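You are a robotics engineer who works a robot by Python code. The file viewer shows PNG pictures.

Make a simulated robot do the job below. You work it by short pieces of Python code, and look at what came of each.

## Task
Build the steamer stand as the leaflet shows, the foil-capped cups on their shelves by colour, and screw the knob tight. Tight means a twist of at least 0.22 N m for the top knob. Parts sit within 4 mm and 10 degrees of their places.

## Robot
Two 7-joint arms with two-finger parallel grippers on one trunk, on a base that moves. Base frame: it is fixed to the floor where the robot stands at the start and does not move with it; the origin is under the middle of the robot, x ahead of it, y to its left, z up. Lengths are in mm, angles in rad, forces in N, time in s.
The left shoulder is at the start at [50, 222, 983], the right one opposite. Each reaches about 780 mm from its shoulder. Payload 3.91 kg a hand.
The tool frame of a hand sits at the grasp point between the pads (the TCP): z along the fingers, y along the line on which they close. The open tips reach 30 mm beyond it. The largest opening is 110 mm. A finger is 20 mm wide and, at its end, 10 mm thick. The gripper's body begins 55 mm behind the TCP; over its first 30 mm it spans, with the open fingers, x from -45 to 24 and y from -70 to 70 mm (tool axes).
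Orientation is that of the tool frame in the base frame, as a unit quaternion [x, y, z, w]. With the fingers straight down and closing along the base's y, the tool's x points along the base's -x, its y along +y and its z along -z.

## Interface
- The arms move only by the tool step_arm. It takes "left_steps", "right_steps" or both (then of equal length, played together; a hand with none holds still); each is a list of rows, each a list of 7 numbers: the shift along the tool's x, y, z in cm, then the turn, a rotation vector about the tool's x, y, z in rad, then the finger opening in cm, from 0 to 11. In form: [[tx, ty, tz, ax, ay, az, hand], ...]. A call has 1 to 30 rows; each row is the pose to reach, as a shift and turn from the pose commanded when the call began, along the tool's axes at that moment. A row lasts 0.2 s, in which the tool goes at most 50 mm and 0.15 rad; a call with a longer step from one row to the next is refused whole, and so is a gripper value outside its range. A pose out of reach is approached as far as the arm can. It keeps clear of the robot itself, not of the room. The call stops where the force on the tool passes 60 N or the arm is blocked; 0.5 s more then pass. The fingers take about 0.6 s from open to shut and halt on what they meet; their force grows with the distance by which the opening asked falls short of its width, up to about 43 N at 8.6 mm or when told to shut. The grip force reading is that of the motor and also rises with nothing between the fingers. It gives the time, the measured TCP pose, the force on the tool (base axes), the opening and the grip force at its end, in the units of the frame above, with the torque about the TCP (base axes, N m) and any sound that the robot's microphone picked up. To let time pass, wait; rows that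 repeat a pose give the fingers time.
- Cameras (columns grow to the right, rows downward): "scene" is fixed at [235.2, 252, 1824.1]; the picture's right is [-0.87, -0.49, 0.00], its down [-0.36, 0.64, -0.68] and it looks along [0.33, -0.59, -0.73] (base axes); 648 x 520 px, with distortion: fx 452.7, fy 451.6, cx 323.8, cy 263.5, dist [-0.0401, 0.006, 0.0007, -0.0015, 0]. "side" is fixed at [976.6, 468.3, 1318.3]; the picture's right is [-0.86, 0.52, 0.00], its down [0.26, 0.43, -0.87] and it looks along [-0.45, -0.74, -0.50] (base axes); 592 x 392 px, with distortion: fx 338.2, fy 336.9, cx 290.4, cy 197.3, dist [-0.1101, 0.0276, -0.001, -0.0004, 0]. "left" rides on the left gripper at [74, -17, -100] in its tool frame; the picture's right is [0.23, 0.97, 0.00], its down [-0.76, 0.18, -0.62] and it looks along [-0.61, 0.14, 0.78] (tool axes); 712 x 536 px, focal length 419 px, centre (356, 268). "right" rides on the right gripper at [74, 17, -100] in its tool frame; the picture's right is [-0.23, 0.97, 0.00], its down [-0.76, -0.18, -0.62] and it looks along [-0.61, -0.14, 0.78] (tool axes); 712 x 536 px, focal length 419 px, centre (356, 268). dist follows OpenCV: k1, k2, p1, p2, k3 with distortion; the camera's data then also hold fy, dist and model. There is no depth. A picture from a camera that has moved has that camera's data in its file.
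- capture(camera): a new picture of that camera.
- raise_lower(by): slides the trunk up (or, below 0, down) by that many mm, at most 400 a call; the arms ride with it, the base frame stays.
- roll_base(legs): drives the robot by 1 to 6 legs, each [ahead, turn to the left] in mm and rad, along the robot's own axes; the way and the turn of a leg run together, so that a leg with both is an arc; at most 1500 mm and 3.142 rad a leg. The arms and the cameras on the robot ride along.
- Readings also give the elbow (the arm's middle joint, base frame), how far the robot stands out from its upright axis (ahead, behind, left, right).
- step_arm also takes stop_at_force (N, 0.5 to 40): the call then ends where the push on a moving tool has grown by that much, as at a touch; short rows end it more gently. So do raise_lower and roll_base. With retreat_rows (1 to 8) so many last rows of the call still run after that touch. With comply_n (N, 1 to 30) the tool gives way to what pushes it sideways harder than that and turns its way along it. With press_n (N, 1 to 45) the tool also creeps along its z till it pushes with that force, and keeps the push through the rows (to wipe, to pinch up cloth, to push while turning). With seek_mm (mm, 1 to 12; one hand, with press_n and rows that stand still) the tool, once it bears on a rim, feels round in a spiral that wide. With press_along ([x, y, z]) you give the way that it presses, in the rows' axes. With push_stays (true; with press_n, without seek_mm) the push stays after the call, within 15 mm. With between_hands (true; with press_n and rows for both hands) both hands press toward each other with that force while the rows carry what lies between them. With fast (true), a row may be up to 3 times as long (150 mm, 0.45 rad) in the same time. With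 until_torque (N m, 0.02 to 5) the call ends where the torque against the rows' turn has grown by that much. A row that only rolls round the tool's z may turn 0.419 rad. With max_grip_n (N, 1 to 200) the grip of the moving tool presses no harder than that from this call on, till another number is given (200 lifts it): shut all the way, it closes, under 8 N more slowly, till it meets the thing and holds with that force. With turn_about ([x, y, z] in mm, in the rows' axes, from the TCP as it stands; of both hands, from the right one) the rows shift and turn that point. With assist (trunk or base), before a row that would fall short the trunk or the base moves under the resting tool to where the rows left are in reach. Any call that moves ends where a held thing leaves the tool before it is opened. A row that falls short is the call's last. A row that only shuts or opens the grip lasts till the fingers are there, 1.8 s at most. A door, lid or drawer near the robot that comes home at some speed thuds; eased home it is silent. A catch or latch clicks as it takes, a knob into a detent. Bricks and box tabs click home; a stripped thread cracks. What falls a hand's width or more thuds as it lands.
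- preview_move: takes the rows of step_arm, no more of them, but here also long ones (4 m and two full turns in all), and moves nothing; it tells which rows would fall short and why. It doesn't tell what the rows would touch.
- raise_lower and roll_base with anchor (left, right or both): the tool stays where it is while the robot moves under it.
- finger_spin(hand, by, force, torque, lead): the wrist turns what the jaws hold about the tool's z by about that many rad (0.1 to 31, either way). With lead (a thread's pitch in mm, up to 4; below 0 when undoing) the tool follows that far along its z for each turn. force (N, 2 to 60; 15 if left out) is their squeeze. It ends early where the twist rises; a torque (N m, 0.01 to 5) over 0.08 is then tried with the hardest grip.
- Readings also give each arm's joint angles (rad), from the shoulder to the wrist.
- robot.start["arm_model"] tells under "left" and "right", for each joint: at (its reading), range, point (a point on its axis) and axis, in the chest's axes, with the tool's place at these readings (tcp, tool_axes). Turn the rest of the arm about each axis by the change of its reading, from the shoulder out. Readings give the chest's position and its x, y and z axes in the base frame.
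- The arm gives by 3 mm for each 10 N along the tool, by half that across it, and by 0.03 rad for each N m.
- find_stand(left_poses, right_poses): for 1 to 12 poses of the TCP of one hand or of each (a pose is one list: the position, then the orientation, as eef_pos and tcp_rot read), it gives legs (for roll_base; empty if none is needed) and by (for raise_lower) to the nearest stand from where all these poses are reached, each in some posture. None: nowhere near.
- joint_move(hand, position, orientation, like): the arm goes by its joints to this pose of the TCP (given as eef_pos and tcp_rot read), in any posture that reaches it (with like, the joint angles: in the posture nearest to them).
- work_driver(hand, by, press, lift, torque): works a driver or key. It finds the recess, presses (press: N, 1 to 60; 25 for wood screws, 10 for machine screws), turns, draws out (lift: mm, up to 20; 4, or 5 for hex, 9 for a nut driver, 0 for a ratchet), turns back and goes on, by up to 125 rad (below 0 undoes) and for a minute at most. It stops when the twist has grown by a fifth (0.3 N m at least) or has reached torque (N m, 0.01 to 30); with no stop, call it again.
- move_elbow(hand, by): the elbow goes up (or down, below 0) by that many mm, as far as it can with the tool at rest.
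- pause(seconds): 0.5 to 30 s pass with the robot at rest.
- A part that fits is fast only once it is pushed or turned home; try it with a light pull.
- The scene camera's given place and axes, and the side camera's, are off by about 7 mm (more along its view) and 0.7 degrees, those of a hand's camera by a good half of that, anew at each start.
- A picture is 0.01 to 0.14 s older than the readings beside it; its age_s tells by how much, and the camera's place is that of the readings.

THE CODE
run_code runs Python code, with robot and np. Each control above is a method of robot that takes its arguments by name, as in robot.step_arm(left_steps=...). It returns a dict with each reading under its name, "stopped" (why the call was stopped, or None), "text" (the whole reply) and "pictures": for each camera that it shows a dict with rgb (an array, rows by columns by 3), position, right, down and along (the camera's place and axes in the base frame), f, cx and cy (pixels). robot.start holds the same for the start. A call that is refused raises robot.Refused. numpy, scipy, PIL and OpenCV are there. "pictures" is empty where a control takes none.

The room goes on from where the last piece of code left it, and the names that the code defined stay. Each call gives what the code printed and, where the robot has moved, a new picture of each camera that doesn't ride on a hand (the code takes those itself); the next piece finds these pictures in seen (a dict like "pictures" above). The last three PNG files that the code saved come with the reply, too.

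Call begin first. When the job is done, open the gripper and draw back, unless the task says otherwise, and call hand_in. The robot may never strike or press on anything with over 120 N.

Request:
begin()

```text
The code runs in /workdir/runs/start0.
time_s: 0.0
left_eef_pos: [340.8, -1.3, 1066.1]
left_tcp_rot: [0.001, 1.0, 0.0, 0.0]
left_contact_force: [-0.2, 0.0, -0.5]
left_wrist_torque: [-0.01, -0.02, 0.03]
left_finger_gap: 109.9
left_grasp_force: 0.2
left_joint angles: [2.047, 0.169, -1.206, 1.489, -1.089, 2.011, -1.623]
left_elbow: [308.7, 253.1, 1125.2]
right_eef_pos: [289.7, -280.8, 1062.1]
right_tcp_rot: [0.001, 1.0, 0.0, 0.0]
right_contact_force: [-0.4, -0.3, 0.4]
right_wrist_torque: [-0.02, 0.0, 0.01]
right_finger_gap: 109.7
right_grasp_force: 0.1
right_joint angles: [-0.058, 2.201, 0.714, 1.937, -0.731, 1.815, -2.407]
right_elbow: [76.7, -454.9, 1168.9]
trunk travel left (down, up): [-225.0, 257.0]
robot x, y, heading: [2.0, 1.2, -0.0]
stands out: [389.0, 293.0, 319.0, 529.0]
chest position: [-0.3, -0.7, 983.3]
chest axes: [[1.0, 0.0, 0.0], [0.0, 1.0, 0.0], [0.0, 0.0, 1.0]]
at 0 s; pictures: scene, side
```

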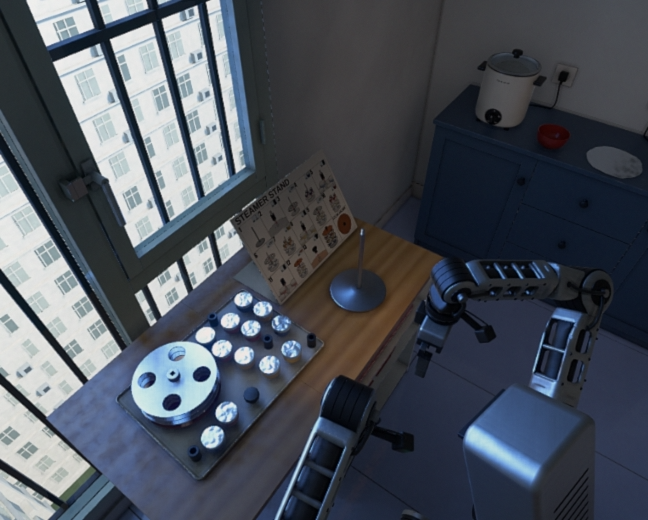

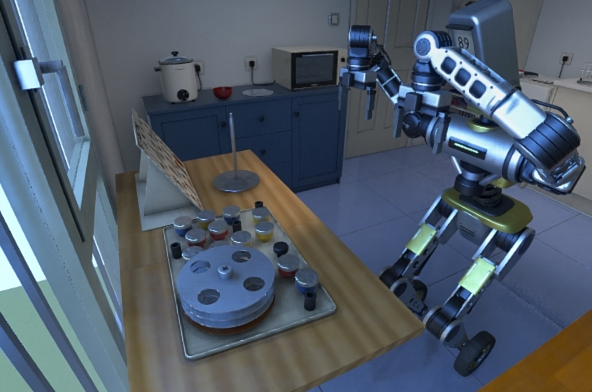

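```python
import numpy as np, cv2, os
from PIL import Image
print(robot.start.keys())
print(robot.start['arm_model'])
pics={}
for c in ['scene','side','left','right']:
    r=robot.capture(camera=c)
    pics[c]=r['pictures'][c]
    print(c,{k:v for k,v in pics[c].items() if k!='rgb'})
def save(name,img,scale=1,crop=None):
    im=Image.fromarray(np.asarray(img).astype(np.uint8))
    if crop: im=im.crop(crop)
    if scale!=1: im=im.resize((int(im.width*scale),int(im.height*scale)),Image.LANCZOS)
    im.save(name)
save('a.png',pics['scene']['rgb'],3.5,(100,130,420,490))
save('b.png',np.hstack([pics['left']['rgb'],pics['right']['rgb']]))
save('c.png',pics['side']['rgb'],4,(110,90,360,380))
```

```text
dict_keys(['stopped', 'text', 'time_s', 'left_eef_pos', 'left_tcp_rot', 'left_contact_force', 'left_wrist_torque', 'left_finger_gap', 'left_grasp_force', 'left_joint angles', 'left_elbow', 'right_eef_pos', 'right_tcp_rot', 'right_contact_force', 'right_wrist_torque', 'right_finger_gap', 'right_grasp_force', 'right_joint angles', 'right_elbow', 'trunk travel left (down, up)', 'robot x, y, heading', 'stands out', 'chest position', 'chest axes', 'pictures', 'arm_model'])
{'left': {'at': [2.04762, 0.16947, -1.20585, 1.48894, -1.08943, 2.00992, -1.62351], 'range': [[-1.15192, 2.96706], [-0.40143, 2.56563], [-2.56563, 2.56563], [0.03491, 2.51327], [-2.86234, 2.86234], [-2.00713, 2.00713], [-3.00197, 3.00197]], 'point': [[50.0, 157.8, 0.0], [50.0, 222.2, 0.0], [128.2, 237.3, 40.4], [310.1, 254.0, 142.4], [332.0, 175.6, 190.0], [341.4, -1.4, 273.3], [341.4, -1.4, 218.3]], 'axis': [[0.0, -1.0, 0.0], [-0.459, 0.0, 0.8884], [-0.8757, -0.1687, -0.4524], [0.4823, -0.3518, -0.8023], [-0.0479, 0.9039, -0.4251], [0.9986, 0.0529, 0.0], [0.0, 0.0, 1.0]], 'slides': [False, False, False, False, False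, False, False], 'tcp': [341.4, -1.4, 83.3], 'tool_axes': [[-1.0, -0.0003, 0.0], [-0.0003, 1.0, 0.0], [0.0, 0.0, -1.0]]}, 'right': {'at': [-0.05725, 2.20016, 0.71297, 1.93679, -0.73147, 1.81462, -2.40751], 'range': [[-1.15192, 2.96706], [-0.40143, 2.56563], [-2.56563, 2.56563], [0.03491, 2.51327], [-2.86234, 2.86234], [-2.00713, 2.00713], [-3.00197, 3.00197]], 'point': [[50.0, -157.8, 0.0], [50.0, -222.2, 0.0], [53.0, -294.4, 52.5], [75.7, -455.1, 184.6], [148.5, -407.7, 221.4], [289.7, -280.6, 268.8], [289.8, -280.6, 213.8]], 'axis': [[0.0, -1.0, 0.0], [-0.9984, 0.0, 0.0573], [0.0337, -0.8084, 0.5877], [-0.618, 0.4453, 0.6479], [0.7214, 0.6488, 0.2422], [-0.6687, 0.7435, -0.0003], [0.0008, 0.0003, -1.0]], 'slides': [False, False, False, False, False, False, False], 'tcp': [289.9, -280.5, 78.8], 'tool_axes': [[-1.0, 0.0017, -0.0008], [0.0017, 1.0, 0.0003], [0.0008, 0.0003, -1.0]]}}
scene {'position': array([ 235.2,  252. , 1824.1]), 'right': array([-0.8718, -0.4899,  0.    ]), 'down': array([-0.3596,  0.6399, -0.6792]), 'along': array([ 0.3327, -0.5921, -0.734 ]), 'f': 452.7, 'cx': 323.8, 'cy': 263.5, 'fy': 451.6, 'dist': array([-0.0401,  0.006 ,  0.0007, -0.0015,  0.    ]), 'model': 'radial', 'age_s': 0.081}
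side {'position': array([ 976.6,  468.3, 1318.3]), 'right': array([-0.8568,  0.5156,  0.    ]), 'down': array([ 0.2578,  0.4284, -0.8661]), 'along': array([-0.4465, -0.7421, -0.4999]), 'f': 338.2, 'cx': 290.4, 'cy': 197.3, 'fy': 336.9, 'dist': array([-0.1101,  0.0276, -0.001 , -0.0004,  0.    ]), 'model': 'radial', 'age_s': 0.102}
left {'position': array([ 267. ,  -19.7, 1167.3]), 'right': array([-0.2272,  0.9739,  0.0015]), 'down': array([0.7628, 0.177 , 0.622 ]), 'along': array([ 0.6055,  0.1425, -0.783 ]), 'f': 419.4, 'cx': 356.0, 'cy': 268.0, 'age_s': 0.09}
right {'position': array([ 216.9, -264. , 1163.6]), 'right': array([ 2.287e-01,  9.735e-01, -7.000e-04]), 'down': array([ 0.7608, -0.1783,  0.6241]), 'along': array([ 0.6074, -0.1433, -0.7814]), 'f': 419.4, 'cx': 356.0, 'cy': 268.0, 'age_s': 0.093}
at 0 s; pictures: a.png, b.png, c.png
```

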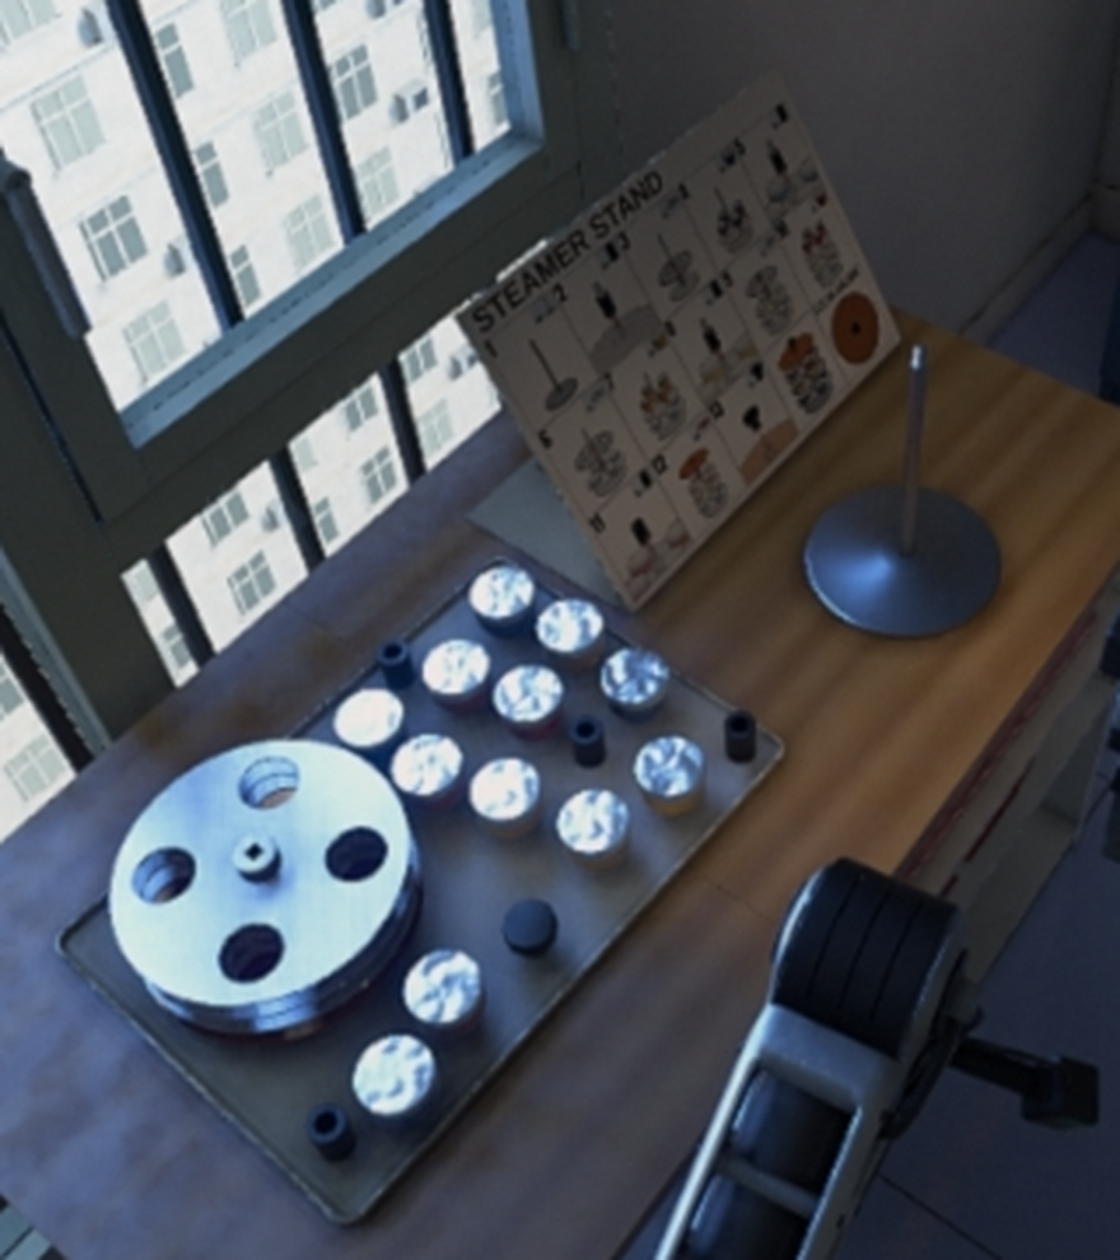

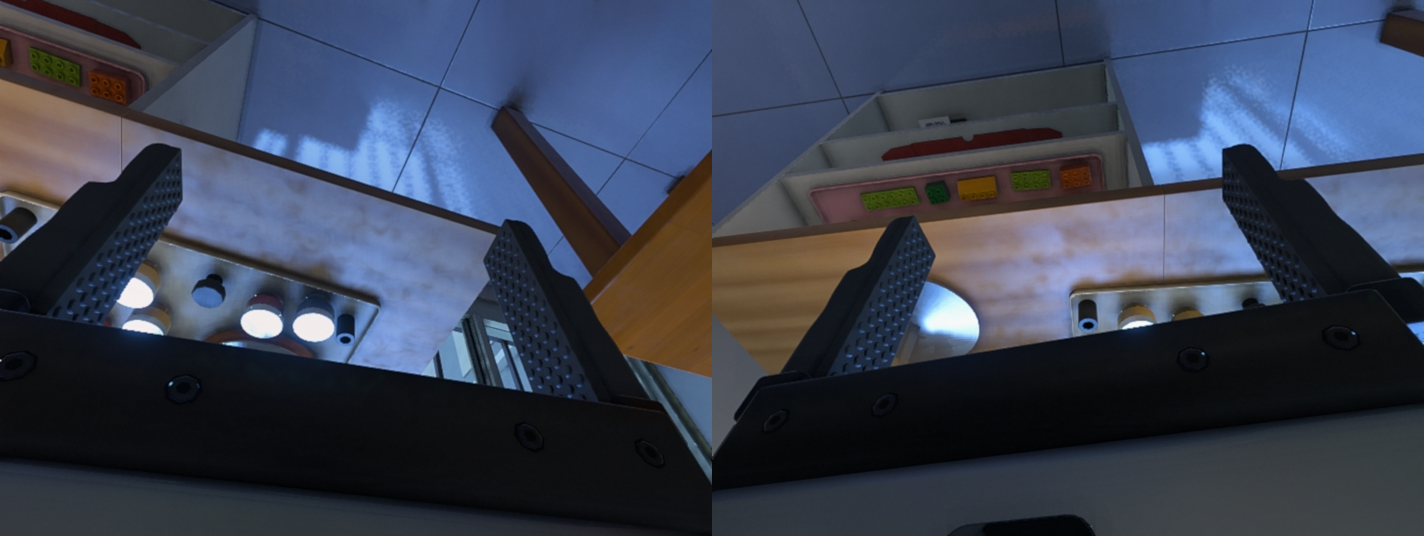

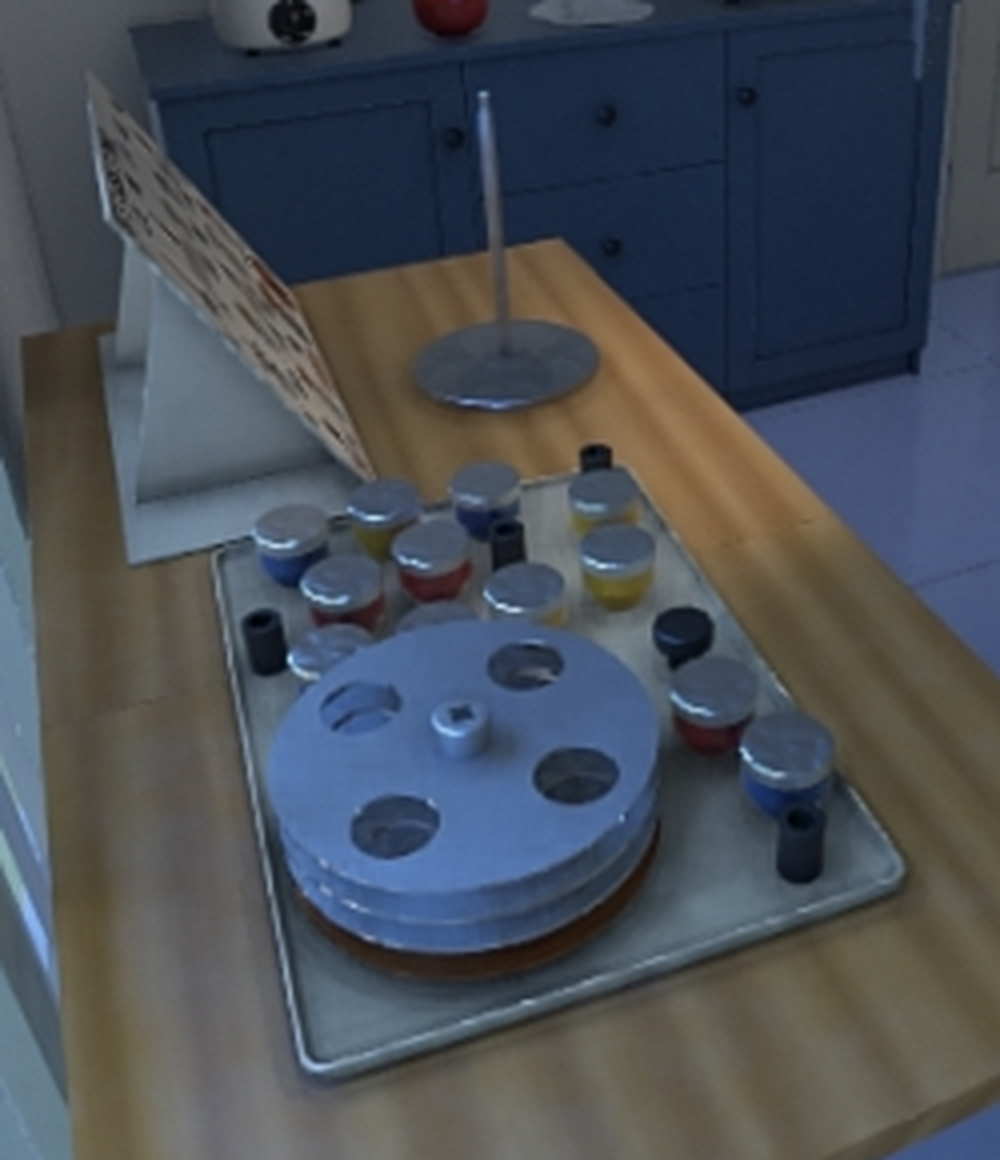

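```python
from scipy.spatial.transform import Rotation as R
np.set_printoptions(precision=3,suppress=True,linewidth=150)
def camR(p): 
    M=np.array([p['right'],p['down'],p['along']],float).T
    u,s,vt=np.linalg.svd(M); return u@vt
def camK(p): return np.array([[p['f'],0,p['cx']],[0,p.get('fy',p['f']),p['cy']],[0,0,1.]])
def ray(p,uv):
    d=p.get('dist',np.zeros(5))
    x=cv2.undistortPoints(np.array([[uv]],float),camK(p),np.array(d,float))[0,0]
    v=camR(p)@np.array([x[0],x[1],1]); return np.array(p['position'],float),v/np.linalg.norm(v)
def proj(p,X):
    X=np.atleast_2d(np.array(X,float)); Xc=(X-p['position'])@camR(p)
    uv,_=cv2.projectPoints(Xc,np.zeros(3),np.zeros(3),camK(p),np.array(p.get('dist',np.zeros(5)),float))
    return uv[:,0]
def onz(p,uv,z):
    o,v=ray(p,uv); return o+v*(z-o[2])/v[2]
def tri(obs):
    A=np.zeros((3,3));b=np.zeros(3);rs=[ray(p,uv) for p,uv in obs]
    for o,v in rs:
        P=np.eye(3)-np.outer(v,v);A+=P;b+=P@o
    X=np.linalg.solve(A,b)
    return X,[round(float(np.linalg.norm(np.cross(X-o,v))),1) for o,v in rs]
S=lambda u,v:(pics['scene'],(100+u/3.5-.5,130+v/3.5-.5))
D=lambda u,v:(pics['side'],(110+u/4-.5,90+v/4-.5))
for n,a,b in [('rodtop',(918,347),(484,93)),('rodbase',(908,550),(503,352)),('hub',(254,853),(460,712)),('knob',(530,922),(683,625)),('sp1',(330,1120),(803,815)),('sp2',(740,722),(596,450)),('sp3',(586,727),(507,527)),('sp4',(394,654),(262,617)),('trayc1',(343,1222),(905,880)),('trayc2',(58,945),(310,1078)),('trayc3',(785,748),(625,466)),('trayc4',(497,558),(213,552)),('leafBL',(633,610),(376,480)),('leafTL',(458,313),(108,220)),('leafTR',(782,72),(88,72)),('cup',(394,1075),(787,745)),('cup',(502,594),(290,528))]:
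    print(n,*tri([S(*a),D(*b)]))
print(robot.start['text'])
```

```text
rodtop [ 580.945 -567.562 1008.327] [2.2, 2.2]
rodbase [ 578.706 -576.282  763.775] [4.4, 4.4]
hub [821.472 -44.331 849.926] [3.8, 3.8]
knob [ 650.217 -117.941  788.039] [3.5, 3.5]
sp1 [679.369  61.195 794.202] [4.1, 4.1]
sp2 [ 604.461 -332.91   792.707] [3.0, 3.0]
sp3 [ 704.816 -269.502  794.067] [2.5, 2.5]
sp4 [ 879.046 -252.029  794.668] [3.7, 3.7]
trayc1 [642.258 102.669 762.986] [3.4, 3.4]
trayc2 [947.188  56.507 760.056] [2.9, 2.9]
trayc3 [ 572.93  -347.866  760.4  ] [3.4, 3.4]
trayc4 [ 884.94  -391.835  762.987] [2.6, 2.6]
leafBL [ 752.081 -402.334  771.727] [8.9, 8.9]
leafTL [ 902.038 -421.846 1012.87 ] [0.3, 0.3]
leafTR [ 854.567 -843.05  1006.841] [2.1, 2.1]
cup [660.455  17.891 799.324] [4.8, 4.8]
cup [ 836.966 -341.531  797.13 ] [2.0, 2.0]
time_s: 0.0
left_eef_pos: [340.8, -1.3, 1066.1]
left_tcp_rot: [0.001, 1.0, 0.0, 0.0]
left_contact_force: [-0.2, 0.0, -0.5]
left_wrist_torque: [-0.01, -0.02, 0.03]
left_finger_gap: 109.9
left_grasp_force: 0.2
left_joint angles: [2.047, 0.169, -1.206, 1.489, -1.089, 2.011, -1.623]
left_elbow: [308.7, 253.1, 1125.2]
right_eef_pos: [289.7, -280.8, 1062.1]
right_tcp_rot: [0.001, 1.0, 0.0, 0.0]
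right_contact_force: [-0.4, -0.3, 0.4]
right_wrist_torque: [-0.02, 0.0, 0.01]
right_finger_gap: 109.7
right_grasp_force: 0.1
right_joint angles: [-0.058, 2.201, 0.714, 1.937, -0.731, 1.815, -2.407]
right_elbow: [76.7, -454.9, 1168.9]
trunk travel left (down, up): [-225.0, 257.0]
robot x, y, heading: [2.0, 1.2, -0.0]
stands out: [389.0, 293.0, 319.0, 529.0]
chest position: [-0.3, -0.7, 983.3]
chest axes: [[1.0, 0.0, 0.0], [0.0, 1.0, 0.0], [0.0, 0.0, 1.0]]
at 0 s; pictures: none, as the robot has not moved
```

```python
def ortho(p,z,x0,x1,y0,y1,res=1.0,grid=100):
    # image: up=+x, left=+y
    xs=np.arange(x1,x0,-res); ys=np.arange(y1,y0,-res)
    X,Y=np.meshgrid(xs,ys,indexing='ij')
    P=np.stack([X.ravel(),Y.ravel(),np.full(X.size,z)],1)
    Xc=(P-p['position'])@camR(p)
    x=Xc[:,0]/Xc[:,2];y=Xc[:,1]/Xc[:,2]
    k=p.get('dist',np.zeros(5)); r2=x*x+y*y
    rad=1+k[0]*r2+k[1]*r2**2
    xd=x*rad+2*k[2]*x*y+k[3]*(r2+2*x*x); yd=y*rad+k[2]*(r2+2*y*y)+2*k[3]*x*y
    u=xd*p['f']+p['cx'];v=yd*p.get('fy',p['f'])+p['cy']
    u[Xc[:,2]<=0]=-100
    im=cv2.remap(p['rgb'],u.reshape(X.shape).astype(np.float32),v.reshape(X.shape).astype(np.float32),cv2.INTER_CUBIC)
    if grid:
        for gx in np.arange(np.ceil(x0/grid)*grid,x1,grid):
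            r=int(round((x1-gx)/res)); cv2.line(im,(0,r),(im.shape[1],r),(0,255,0),1); cv2.putText(im,str(int(gx)),(2,r-2),0,0.4,(255,255,0))
        for gy in np.arange(np.ceil(y0/grid)*grid,y1,grid):
            c=int(round((y1-gy)/res)); cv2.line(im,(c,0),(c,im.shape[0]),(0,255,0),1); cv2.putText(im,str(int(gy)),(c+2,12),0,0.4,(255,255,0))
    return im
def gam(im,g=0.65): return (255*(np.asarray(im)/255.)**g).astype(np.uint8)
save('a.png',gam(ortho(pics['scene'],750,-100,1200,-1100,500,1.4)))
save('b.png',gam(ortho(pics['side'],750,-100,1200,-1100,700,1.6)))
save('c.png',gam(ortho(pics['left'],750,-100,1200,-600,900,1.6)))
```

```text
at 0 s; pictures: a.png, b.png, c.png
```

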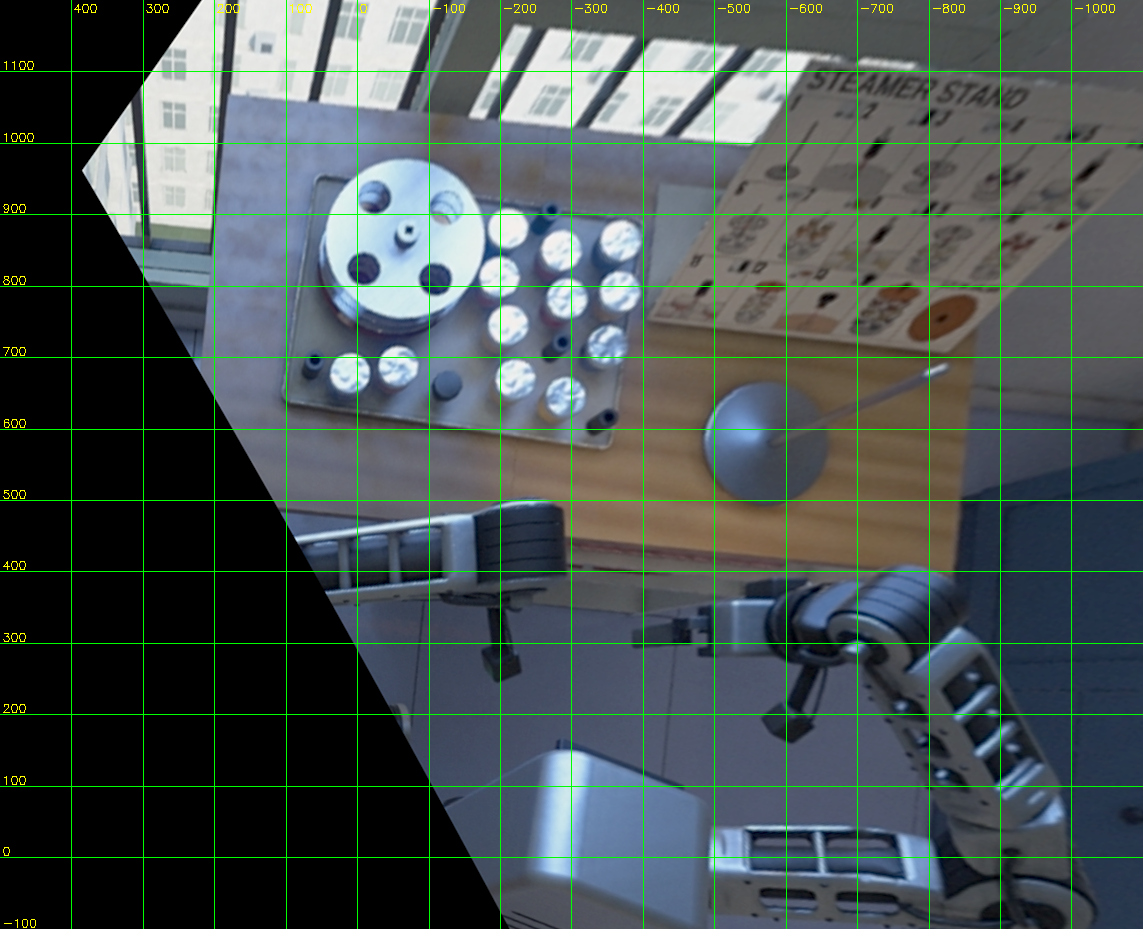

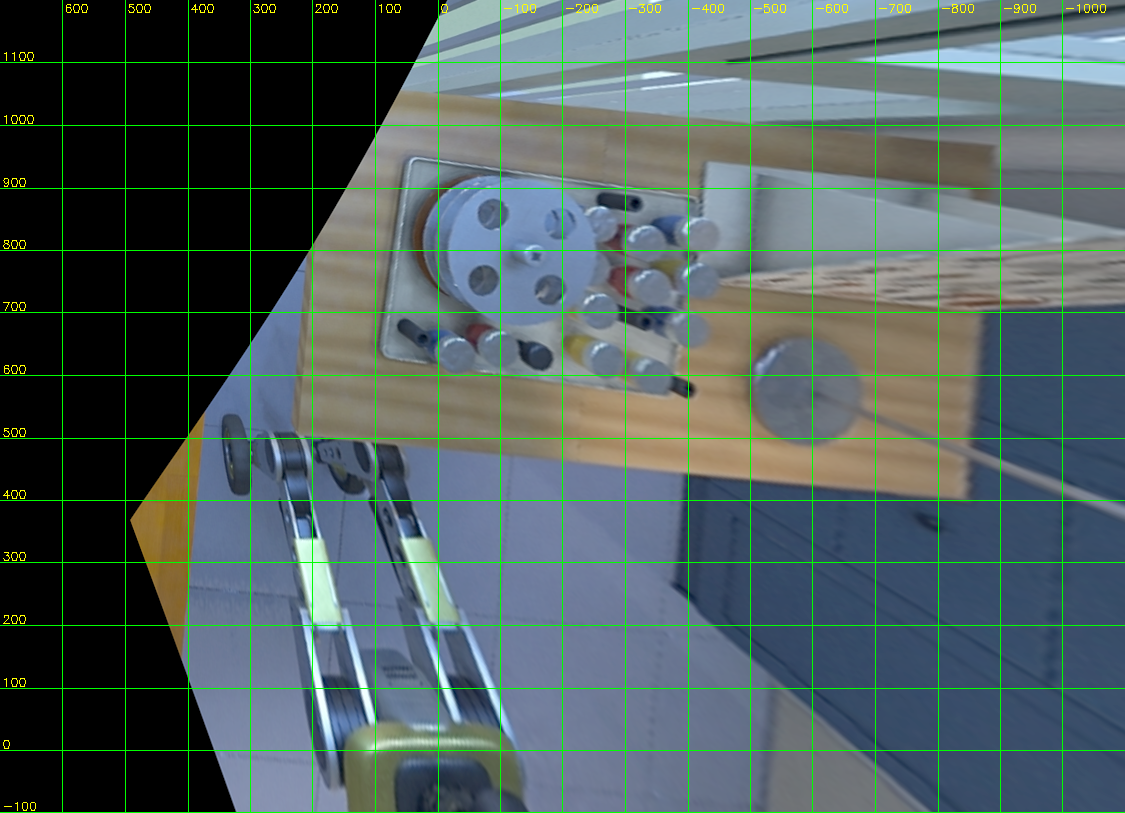

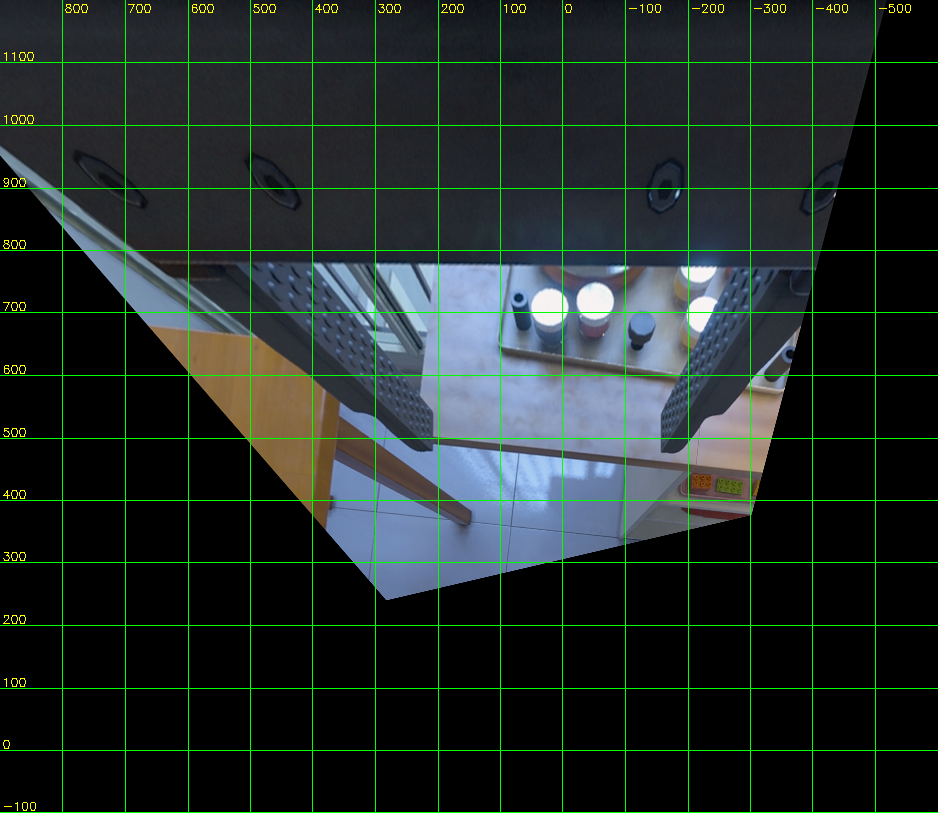

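```python
p=pics['side']
im=gam(p['rgb']).copy()
im=cv2.resize(im,None,fx=3,fy=3,interpolation=cv2.INTER_CUBIC)
def drawpoly(im,p,pts,col,sc=1,closed=True,off=(0,0)):
    uv=(proj(p,pts)-off+.5)*sc
    cv2.polylines(im,[np.round(uv*16).astype(np.int32)],closed,col,1,cv2.LINE_AA,4)
for z in [0,700,983]:
    drawpoly(im,p,[[150,280,z],[150,-280,z],[-150,-280,z],[-150,280,z]],(255,0,0),3)
    drawpoly(im,p,[[150,0,z],[-150,0,z]],(255,255,0),3)
    drawpoly(im,p,[[0,280,z],[0,-280,z]],(255,255,0),3)
save('a.png',im,1,(900,0,1776,1176))
print(onz(pics['right'],(168,92),0),onz(pics['right'],(393,62),0),onz(pics['left'],(256,17),0),onz(pics['left'],(497,122),0))
q=np.array([0,1,0,0.])
poses=[[821,-44,850],[579,-572,1060],[579,-572,800],[879,-252,780],[679,61,780],[604,-333,780]]
print(robot.find_stand(right_poses=[list(map(float,x))+list(q) for x in poses])['text'])
```

```text
[ 423.988 -827.242    0.   ] [ 488.451 -231.727    0.   ] [ 472.208 -217.324    0.   ] [574.951 457.328   0.   ]
legs: [[225.0, 0.0], [0.0, 0.524]]
by: 100.0
at 0 s; pictures: scene, side, a.png
```

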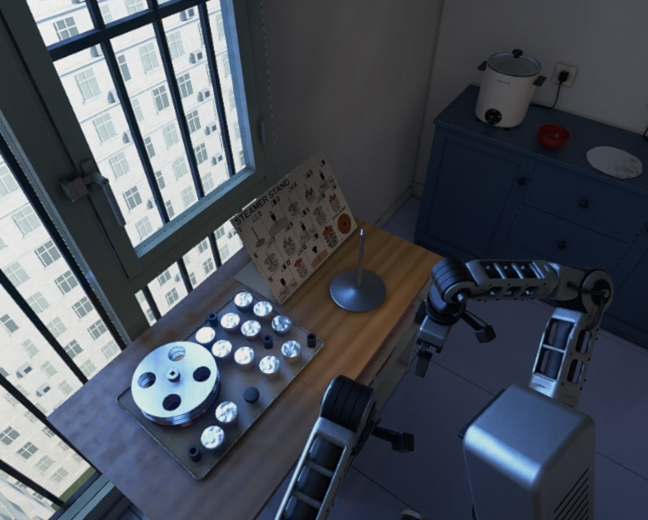

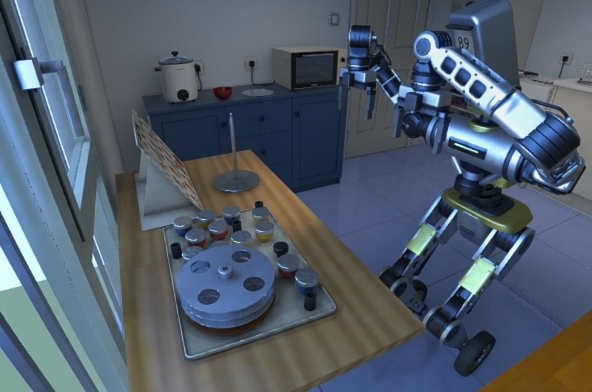

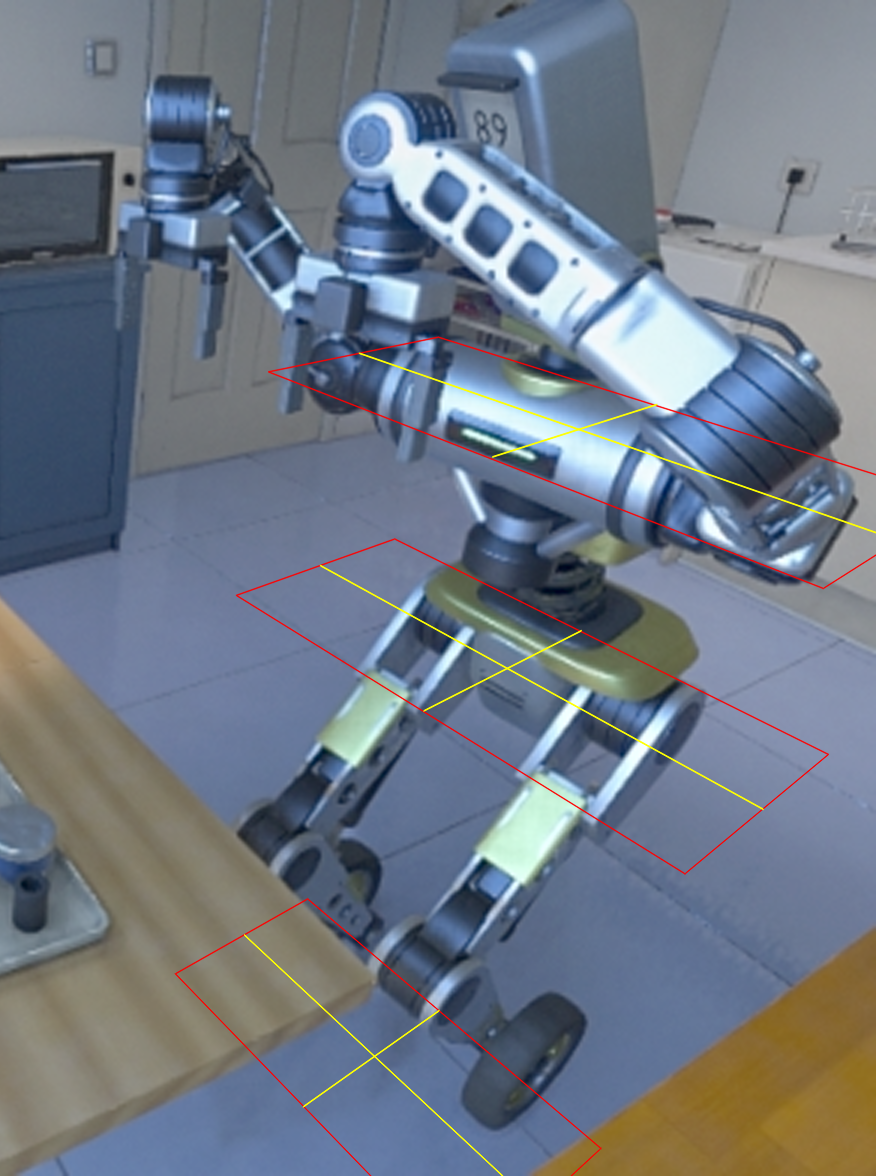

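```python
def ony(p,uv,y):
    o,v=ray(p,uv); return o+v*(y-o[1])/v[1]
for y in [100,150,200]:
    print(y,'knee',ony(p,(300+385/3,960/3),y),'hip',ony(p,(300+660/3,730/3),y),'rknee',ony(p,(300+245/3,830/3),-y))
print('wheel bottom',onz(p,(300+505/3,1125/3),0), onz(p,(300+540/3,1065/3),100),onz(p,(300+355/3,880/3),100))
import inspect
print([m for m in dir(robot) if not m.startswith('_')])
r=robot.raise_lower(by=100)
print(r['text'])
```

```text
100 knee [254.961 100.    479.334] hip [-235.294  100.     577.54 ] rknee [ 270.03  -100.     511.895]
150 knee [352.93  150.    593.231] hip [-70.769 150.    678.105] rknee [ 207.864 -150.     440.946]
200 knee [450.899 200.    707.128] hip [ 93.756 200.    778.669] rknee [ 145.699 -200.     369.998]
wheel bottom [-67.784 183.947   0.   ] [-107.638  177.539  100.   ] [-161.286 -205.213  100.   ]
['Refused', 'start']
time_s: 1.8
left_eef_pos: [342.1, -0.8, 1165.3]
left_tcp_rot: [0.001, 1.0, 0.0, 0.0]
left_contact_force: [0.4, -0.3, -0.5]
left_wrist_torque: [0.0, 0.0, 0.01]
left_finger_gap: 109.9
left_grasp_force: 0.1
left_joint angles: [2.053, 0.169, -1.206, 1.482, -1.086, 2.012, -1.627]
left_elbow: [307.7, 253.8, 1225.0]
right_eef_pos: [290.1, -280.9, 1160.1]
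right_tcp_rot: [0.001, 1.0, 0.0, 0.0]
right_contact_force: [-0.1, -0.3, -0.3]
right_wrist_torque: [-0.01, 0.02, 0.0]
right_finger_gap: 109.7
right_grasp_force: 0.1
right_joint angles: [-0.058, 2.204, 0.714, 1.929, -0.728, 1.819, -2.41]
right_elbow: [78.1, -452.6, 1268.3]
trunk travel left (down, up): [-325.0, 157.0]
robot x, y, heading: [2.0, 1.2, -0.0]
stands out: [389.0, 293.0, 319.0, 529.0]
chest position: [0.7, -0.9, 1080.4]
chest axes: [[1.0, 0.0, 0.0], [0.0, 1.0, 0.0], [0.0, 0.0, 1.0]]
at 2 s; pictures: scene, side
```

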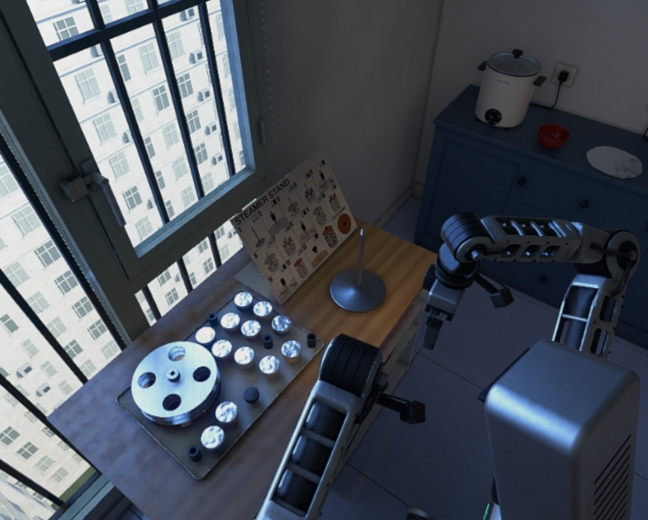

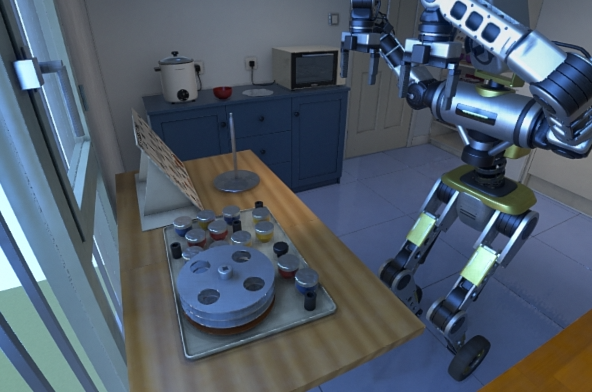

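```python
r=robot.roll_base(legs=[[0,-0.124],[240,0],[0,0.474]])
print(r['text'])
```

```text
time_s: 5.7
left_eef_pos: [555.6, 87.7, 1165.7]
left_tcp_rot: [-0.174, 0.985, 0.0, 0.0]
left_contact_force: [0.1, 0.4, -0.4]
left_wrist_torque: [0.05, -0.03, 0.01]
left_finger_gap: 109.9
left_grasp_force: 0.1
left_joint angles: [2.054, 0.168, -1.206, 1.482, -1.086, 2.014, -1.627]
left_elbow: [436.9, 316.7, 1222.5]
right_eef_pos: [603.6, -192.8, 1162.6]
right_tcp_rot: [-0.174, 0.985, 0.0, 0.0]
right_contact_force: [-0.4, 1.3, 0.0]
right_wrist_torque: [-0.02, -0.01, 0.01]
right_finger_gap: 109.7
right_grasp_force: 0.0
right_joint angles: [-0.056, 2.206, 0.716, 1.927, -0.728, 1.82, -2.41]
right_elbow: [462.2, -428.5, 1264.0]
trunk travel left (down, up): [-322.0, 160.0]
robot x, y, heading: [233.8, -30.8, 0.355]
stands out: [389.0, 293.0, 319.0, 528.0]
chest position: [235.2, -27.4, 1080.0]
chest axes: [[0.9391, 0.3436, 0.0], [-0.3436, 0.9391, -0.0001], [0.0, 0.0002, 1.0]]
at 6 s; pictures: scene, side
```

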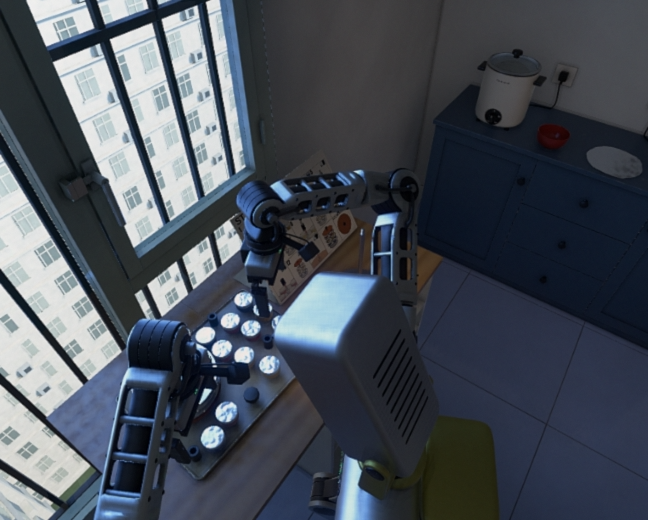

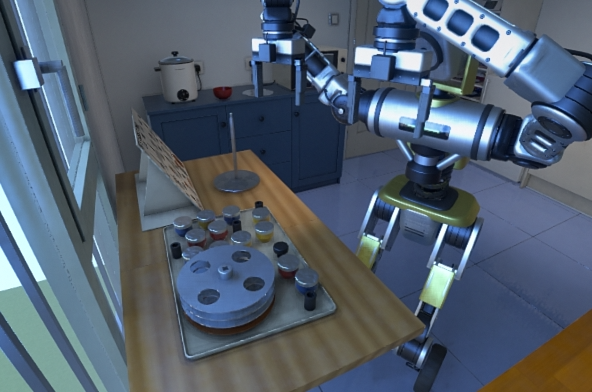

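```python
ST={'r':r}
OPEN={'left':11.0,'right':11.0}
def upd(r):
    if 'right_eef_pos' in r: ST['r']=r
    return r
def pose(h='right'):
    r=ST['r']; return np.array(r[h+'_eef_pos'],float),R.from_quat(r[h+'_tcp_rot'])
def ori(yaw,tilt=0,roll=0):
    return R.from_euler('z',yaw)*R.from_euler('y',np.pi-tilt)*R.from_euler('z',roll)
def yawof(h='right'):
    y=pose(h)[1].as_matrix()[:,1]; return np.arctan2(-y[0],y[1])
def mkrows(h,pos,rot=None,op=None,step=35,astep=0.12,ease=True,nmin=1):
    p0,r0=pose(h)
    if rot is None: rot=r0
    if op is None: op=OPEN[h]
    d=r0.inv().apply(np.array(pos,float)-p0); w=(r0.inv()*rot).as_rotvec()
    n=max(nmin,int(np.ceil(max(np.linalg.norm(d)/step,np.linalg.norm(w)/astep))))
    if ease and n>=2:
        wts=np.ones(n+2); wts[0]=.4; wts[-1]=.3; wts[-2]=.7; wts[1]=.8
        if n+2>30: wts=np.ones(n)
    else: wts=np.ones(n)
    s=np.cumsum(wts)/wts.sum()
    return [[*map(float,d*t/10),*map(float,w*t),float(op)] for t in s]
def brief(r,h='right'):
    rot=R.from_quat(r[h+'_tcp_rot']).as_matrix()
    print(f"t={r['time_s']} {h} p={np.array(r[h+'_eef_pos'])} yaw={np.arctan2(-rot[0,1],rot[1,1]):.3f} z={rot[:,2]} F={np.array(r[h+'_contact_force'])} T={np.array(r[h+'_wrist_torque'])} gap={r[h+'_finger_gap']} g={r[h+'_grasp_force']} stop={r['stopped']}")
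    known=('time_s','left_','right_','trunk travel','robot x','stands out','chest')
    for l in r['text'].split('\n'):
        if not l.startswith(known) and l.strip(): print('   >',l)
def go(h,pos,rot=None,op=None,step=35,astep=0.12,ease=True,q=False,nmin=1,**kw):
    rows=mkrows(h,pos,rot,op,step,astep,ease,nmin)
    if op is not None: OPEN[h]=op
    if len(rows)>30:
        p0,r0=pose(h); rot=r0 if rot is None else rot
        r=go(h,(p0+np.array(pos))/2,r0*R.from_rotvec((r0.inv()*rot).as_rotvec()/2),op,step,astep,ease,True,**kw)
        if r['stopped']: brief(r,h); return r
        return go(h,pos,rot,op,step,astep,ease,q,**kw)
    r=upd(robot.step_arm(**{h+'_steps':rows},**kw))
    if not q or r['stopped']: brief(r,h)
    return r
def prev(h,pos,rot=None):
    rows=mkrows(h,pos,rot,None,60,0.2,False)
    print(robot.preview_move(**{h+'_steps':rows})['text'])
def cap(c):
    r=upd(robot.capture(camera=c)); return r['pictures'][c]
CAMT={'right':np.array([74,17,-100.]),'left':np.array([74,-17,-100.])}
def tcp_for_cam(h,campos,rot): return np.array(campos,float)-rot.apply(CAMT[h])
rot=ori(-0.1,0.5)
tp=tcp_for_cam('right',[545,-600,1130],rot); print(tp)
prev('right',tp,rot)
```

```text
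[ 655.623 -628.185 1077.719]
right hand would fall short: row 6, 7, 8 (row 6: joint 6, 7 at its end (1 is at the shoulder); short by 26.0 mm and 0.035 rad; another posture of the arm reaches the last pose; with assist the robot looks for a place from which the rows are in reach)
at 6 s; pictures: scene, side
```

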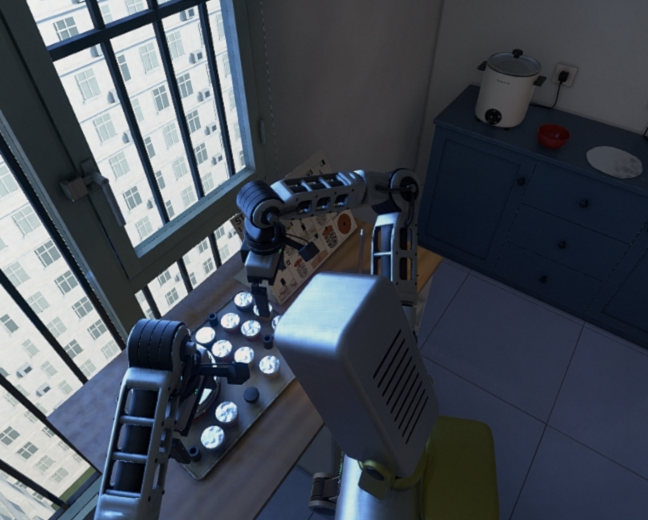

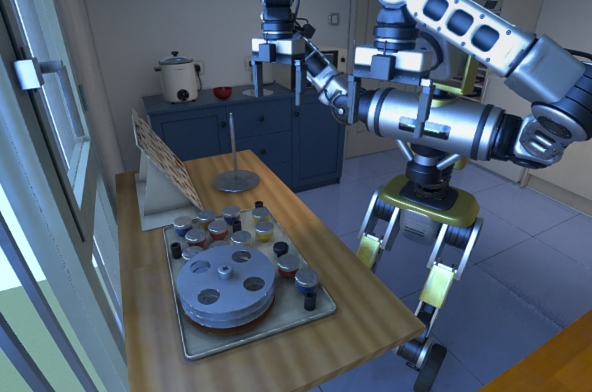

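```python
from scipy.optimize import least_squares
AM=robot.start['arm_model']
def fk(h,q,all=False):
    m=AM[h]; Rm=np.eye(3); t=np.zeros(3); pts=[]
    for i in range(7):
        a=np.array(m['axis'][i]); a=a/np.linalg.norm(a); p=np.array(m['point'][i])
        pts.append(Rm@p+t)
        Ri=cv2.Rodrigues(a*(q[i]-m['at'][i]))[0]
        t=t+Rm@(p-Ri@p); Rm=Rm@Ri
    P=Rm@np.array(m['tcp'])+t; T=Rm@np.array(m['tool_axes']).T
    return (P,T,pts) if all else (P,T)
def chest():
    r=ST['r']; return np.array(r['chest position']),np.array(r['chest axes']).T
def fkw(h,q,dz=0):
    c,A=chest(); c=c+[0,0,dz]; P,T,pts=fk(h,q,True); return A@P+c,A@T,[A@x+c for x in pts]
def ik(h,pos,rot,q0,dz=0,reg=0.02):
    c,A=chest(); c=c+[0,0,dz]; P0=A.T@(np.array(pos)-c); T0=A.T@rot.as_matrix()
    rg=np.array(AM[h]['range']); mid=rg.mean(1); hw=(rg[:,1]-rg[:,0])/2
    def f(q):
        P,T=fk(h,q); return np.r_[(P-P0)/100,cv2.Rodrigues(T0.T@T)[0].ravel()*2,reg*((q-mid)/hw)**3]
    s=least_squares(f,np.clip(q0,rg[:,0]+1e-3,rg[:,1]-1e-3),bounds=(rg[:,0],rg[:,1]),max_nfev=60)
    return s.x,np.linalg.norm(s.fun[:6])*100,np.min(np.minimum(s.x-rg[:,0],rg[:,1]-s.x))
qr=np.array(ST['r']['right_joint angles'])
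print(fkw('right',qr)[0],pose())
for name,pos in [('rodtop',[579,-572,1050]),('rodlow',[579,-572,810]),('stack',[821,-44,850]),('cup',[750,-250,790]),('sp',[604,-333,780])]:
    for yaw in [-1.57,-0.8,0,0.8,1.57,2.3]:
        q,e,m=ik('right',pos,ori(yaw),qr+[0,0,0,0,0,0,1.5])
        print(name,yaw,q,round(e,1),round(m,2),fkw('right',q)[2][3])
```

```text
[ 603.994 -191.082 1162.04 ] (array([ 603.6, -192.8, 1162.6]), Rotation.from_matrix(array([[-0.939, -0.343,  0.   ],
                            [-0.343,  0.939,  0.   ],
                            [-0.   ,  0.   , -1.   ]])))
rodtop -1.57 [ 0.875  2.321 -0.955  1.553 -1.118  1.64  -1.829] 0.0 0.24 [ 306.256 -481.555 1211.346]
rodtop -0.8 [ 0.94   2.29  -0.947  1.552 -1.171  1.69  -2.576] 0.0 0.28 [ 306.022 -487.768 1198.004]
rodtop 0 [ 1.43   2.109 -0.989  1.691 -1.481  2.007 -3.002] 45.1 0.0 [ 322.264 -513.41  1110.325]
rodtop 0.8 [ 1.392  2.074 -0.951  2.015 -1.47   2.007 -3.002] 168.6 0.0 [ 333.26  -514.101 1114.47 ]
rodtop 1.57 [-1.152  1.167  1.788  2.33  -1.477  2.007 -3.002] 294.1 0.0 [ 368.552 -514.796 1043.722]
rodtop 2.3 [ 0.862  2.327 -0.957  1.553 -1.108  1.63   0.579] 0.0 0.24 [ 306.507 -480.239 1214.043]
rodlow -1.57 [-0.868  0.827  1.184  1.665 -2.015  1.765 -1.822] 0.0 0.24 [ 308.034 -483.959  952.837]
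rodlow -0.8 [-0.902  0.837  1.186  1.664 -1.99   1.741 -2.581] 0.0 0.25 [ 306.218 -486.555  959.165]
rodlow 0 [-1.152  0.919  1.161  1.792 -1.936  1.583 -3.002] 46.3 0.0 [ 304.228 -502.531 1005.301]
rodlow 0.8 [-1.152  1.066  0.867  2.011 -2.27   1.552 -3.002] 156.7 0.0 [ 343.557 -509.677 1015.214]
rodlow 1.57 [-0.51   2.28  -1.192  1.664 -2.74  -0.564 -2.885] 0.0 0.12 [ 528.676 -409.883 1233.434]
rodlow 2.3 [-0.859  0.825  1.183  1.665 -2.021  1.771  0.588] 0.0 0.24 [ 308.575 -483.348  951.361]
stack -1.57 [-1.152  2.566  0.773  1.452 -1.115  1.01  -0.598] 28.0 0.0 [ 636.301 -277.359 1171.606]
stack -0.8 [-1.152  2.566  0.773  1.452 -1.115  1.01  -1.368] 28.0 0.0 [ 636.301 -277.359 1171.605]
stack 0 [-1.152  2.566  0.773  1.452 -1.115  1.01  -2.168] 28.0 0.0 [ 636.301 -277.36  1171.604]
stack 0.8 [-1.152  2.566  0.773  1.452 -1.115  1.01  -2.968] 28.0 0.0 [ 636.301 -277.359 1171.605]
stack 1.57 [-1.152  2.566  0.78   1.736 -1.651  0.915 -3.002] 85.2 0.0 [ 636.282 -277.277 1171.717]
stack 2.3 [-1.152  2.566  0.773  1.452 -1.115  1.01   1.815] 28.1 0.0 [ 636.301 -277.358 1171.606]
cup -1.57 [-0.93   2.19   0.295  1.755 -1.257  0.825 -0.778] 0.0 0.22 [ 584.956 -390.505 1170.81 ]
cup -0.8 [-0.932  2.187  0.299  1.755 -1.26   0.828 -1.547] 0.0 0.22 [ 584.764 -391.051 1170.251]
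cup 0 [-0.942  2.17   0.323  1.754 -1.28   0.846 -2.339] 0.0 0.21 [ 583.56  -394.49  1166.559]
cup 0.8 [-1.152  1.984  0.693  1.792 -1.544  1.06  -3.002] 9.6 0.0 [ 568.829 -426.708 1119.392]
cup 1.57 [-0.836  2.566 -0.161  2.005 -1.926  0.177 -3.002] 55.7 0.0 [ 600.258 -305.855 1231.576]
cup 2.3 [-0.928  2.194  0.29   1.754 -1.252  0.821  1.633] 0.0 0.22 [ 585.298 -389.613 1171.633]
sp -1.57 [-0.77   1.024  0.598  2.237 -2.021  1.621 -0.918] 0.0 0.28 [ 364.235 -493.832  964.447]
sp -0.8 [ 0.243  1.882 -0.908  2.236 -1.734  0.876 -1.446] 0.0 0.28 [ 451.527 -491.66  1156.933]
sp 0 [-0.808  1.053  0.613  2.236 -2.005  1.588 -2.473] 0.0 0.28 [ 366.659 -497.378  973.436]
sp 0.8 [-1.152  1.305  0.76   2.271 -1.971  1.38  -3.002] 21.1 0.0 [ 408.235 -510.333 1040.448]
sp 1.57 [-0.695  2.566 -0.58   2.237 -2.862 -0.033 -2.291] 1.9 0.0 [ 575.97  -321.637 1256.451]
sp 2.3 [ 0.298  1.869 -0.95   2.236 -1.74   0.898  1.732] 0.0 0.28 [ 448.449 -493.97  1152.224]
at 6 s; pictures: none, as the robot has not moved
```

```python
rot=ori(-0.6,0.45)
tp=tcp_for_cam('right',[590,-490,1130],rot); print(tp)
q,e,m=ik('right',tp,rot,qr);print(q,e,m)
prev('right',tp,rot)
```

```text
[ 671.295 -566.215 1072.143]
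[ 1.049  2.174 -0.846  1.681 -1.497  1.433 -2.551] 0.013495127036548303 0.39199134699773497
every row is in reach
at 6 s; pictures: scene, side
```

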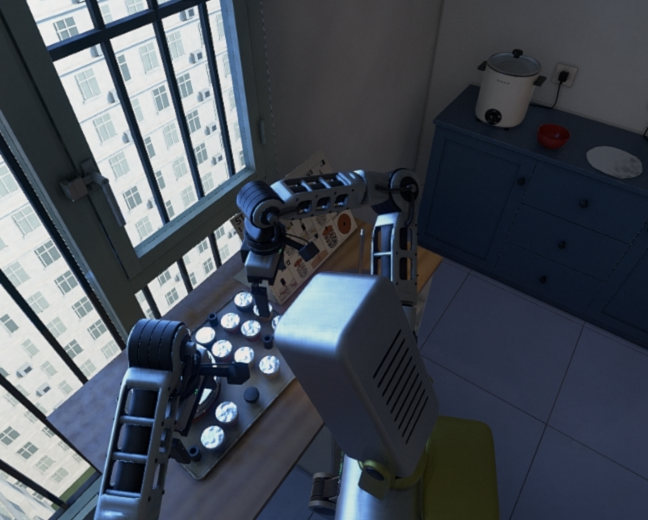

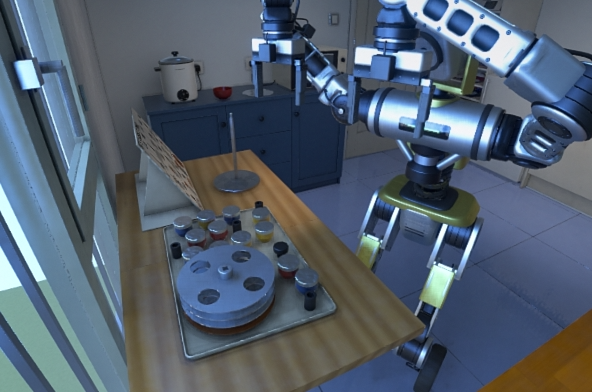

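```python
r=go('right',tp,rot); print(r['right_joint angles'],r['right_elbow'],r['chest position'], list(r['pictures']))
L1=cap('right')
save('a.png',gam(L1['rgb'][::-1,::-1]),2)
```

```text
t=9.0 right p=[ 671.8 -567.  1070.2] yaw=-0.600 z=[ 0.361 -0.244 -0.9  ] F=[-0.3 -0.1 -1. ] T=[-0.03  0.   -0.03] gap=109.7 g=0.1 stop=None
   > right joints allow a turn about the tool's z of: [5.76, -0.349]
[1.019, 2.192, -0.853, 1.686, -1.475, 1.396, -2.552] [319.2, -496.5, 1175.9] [235.1, -27.4, 1079.6] []
at 9 s; pictures: scene, side, a.png
```

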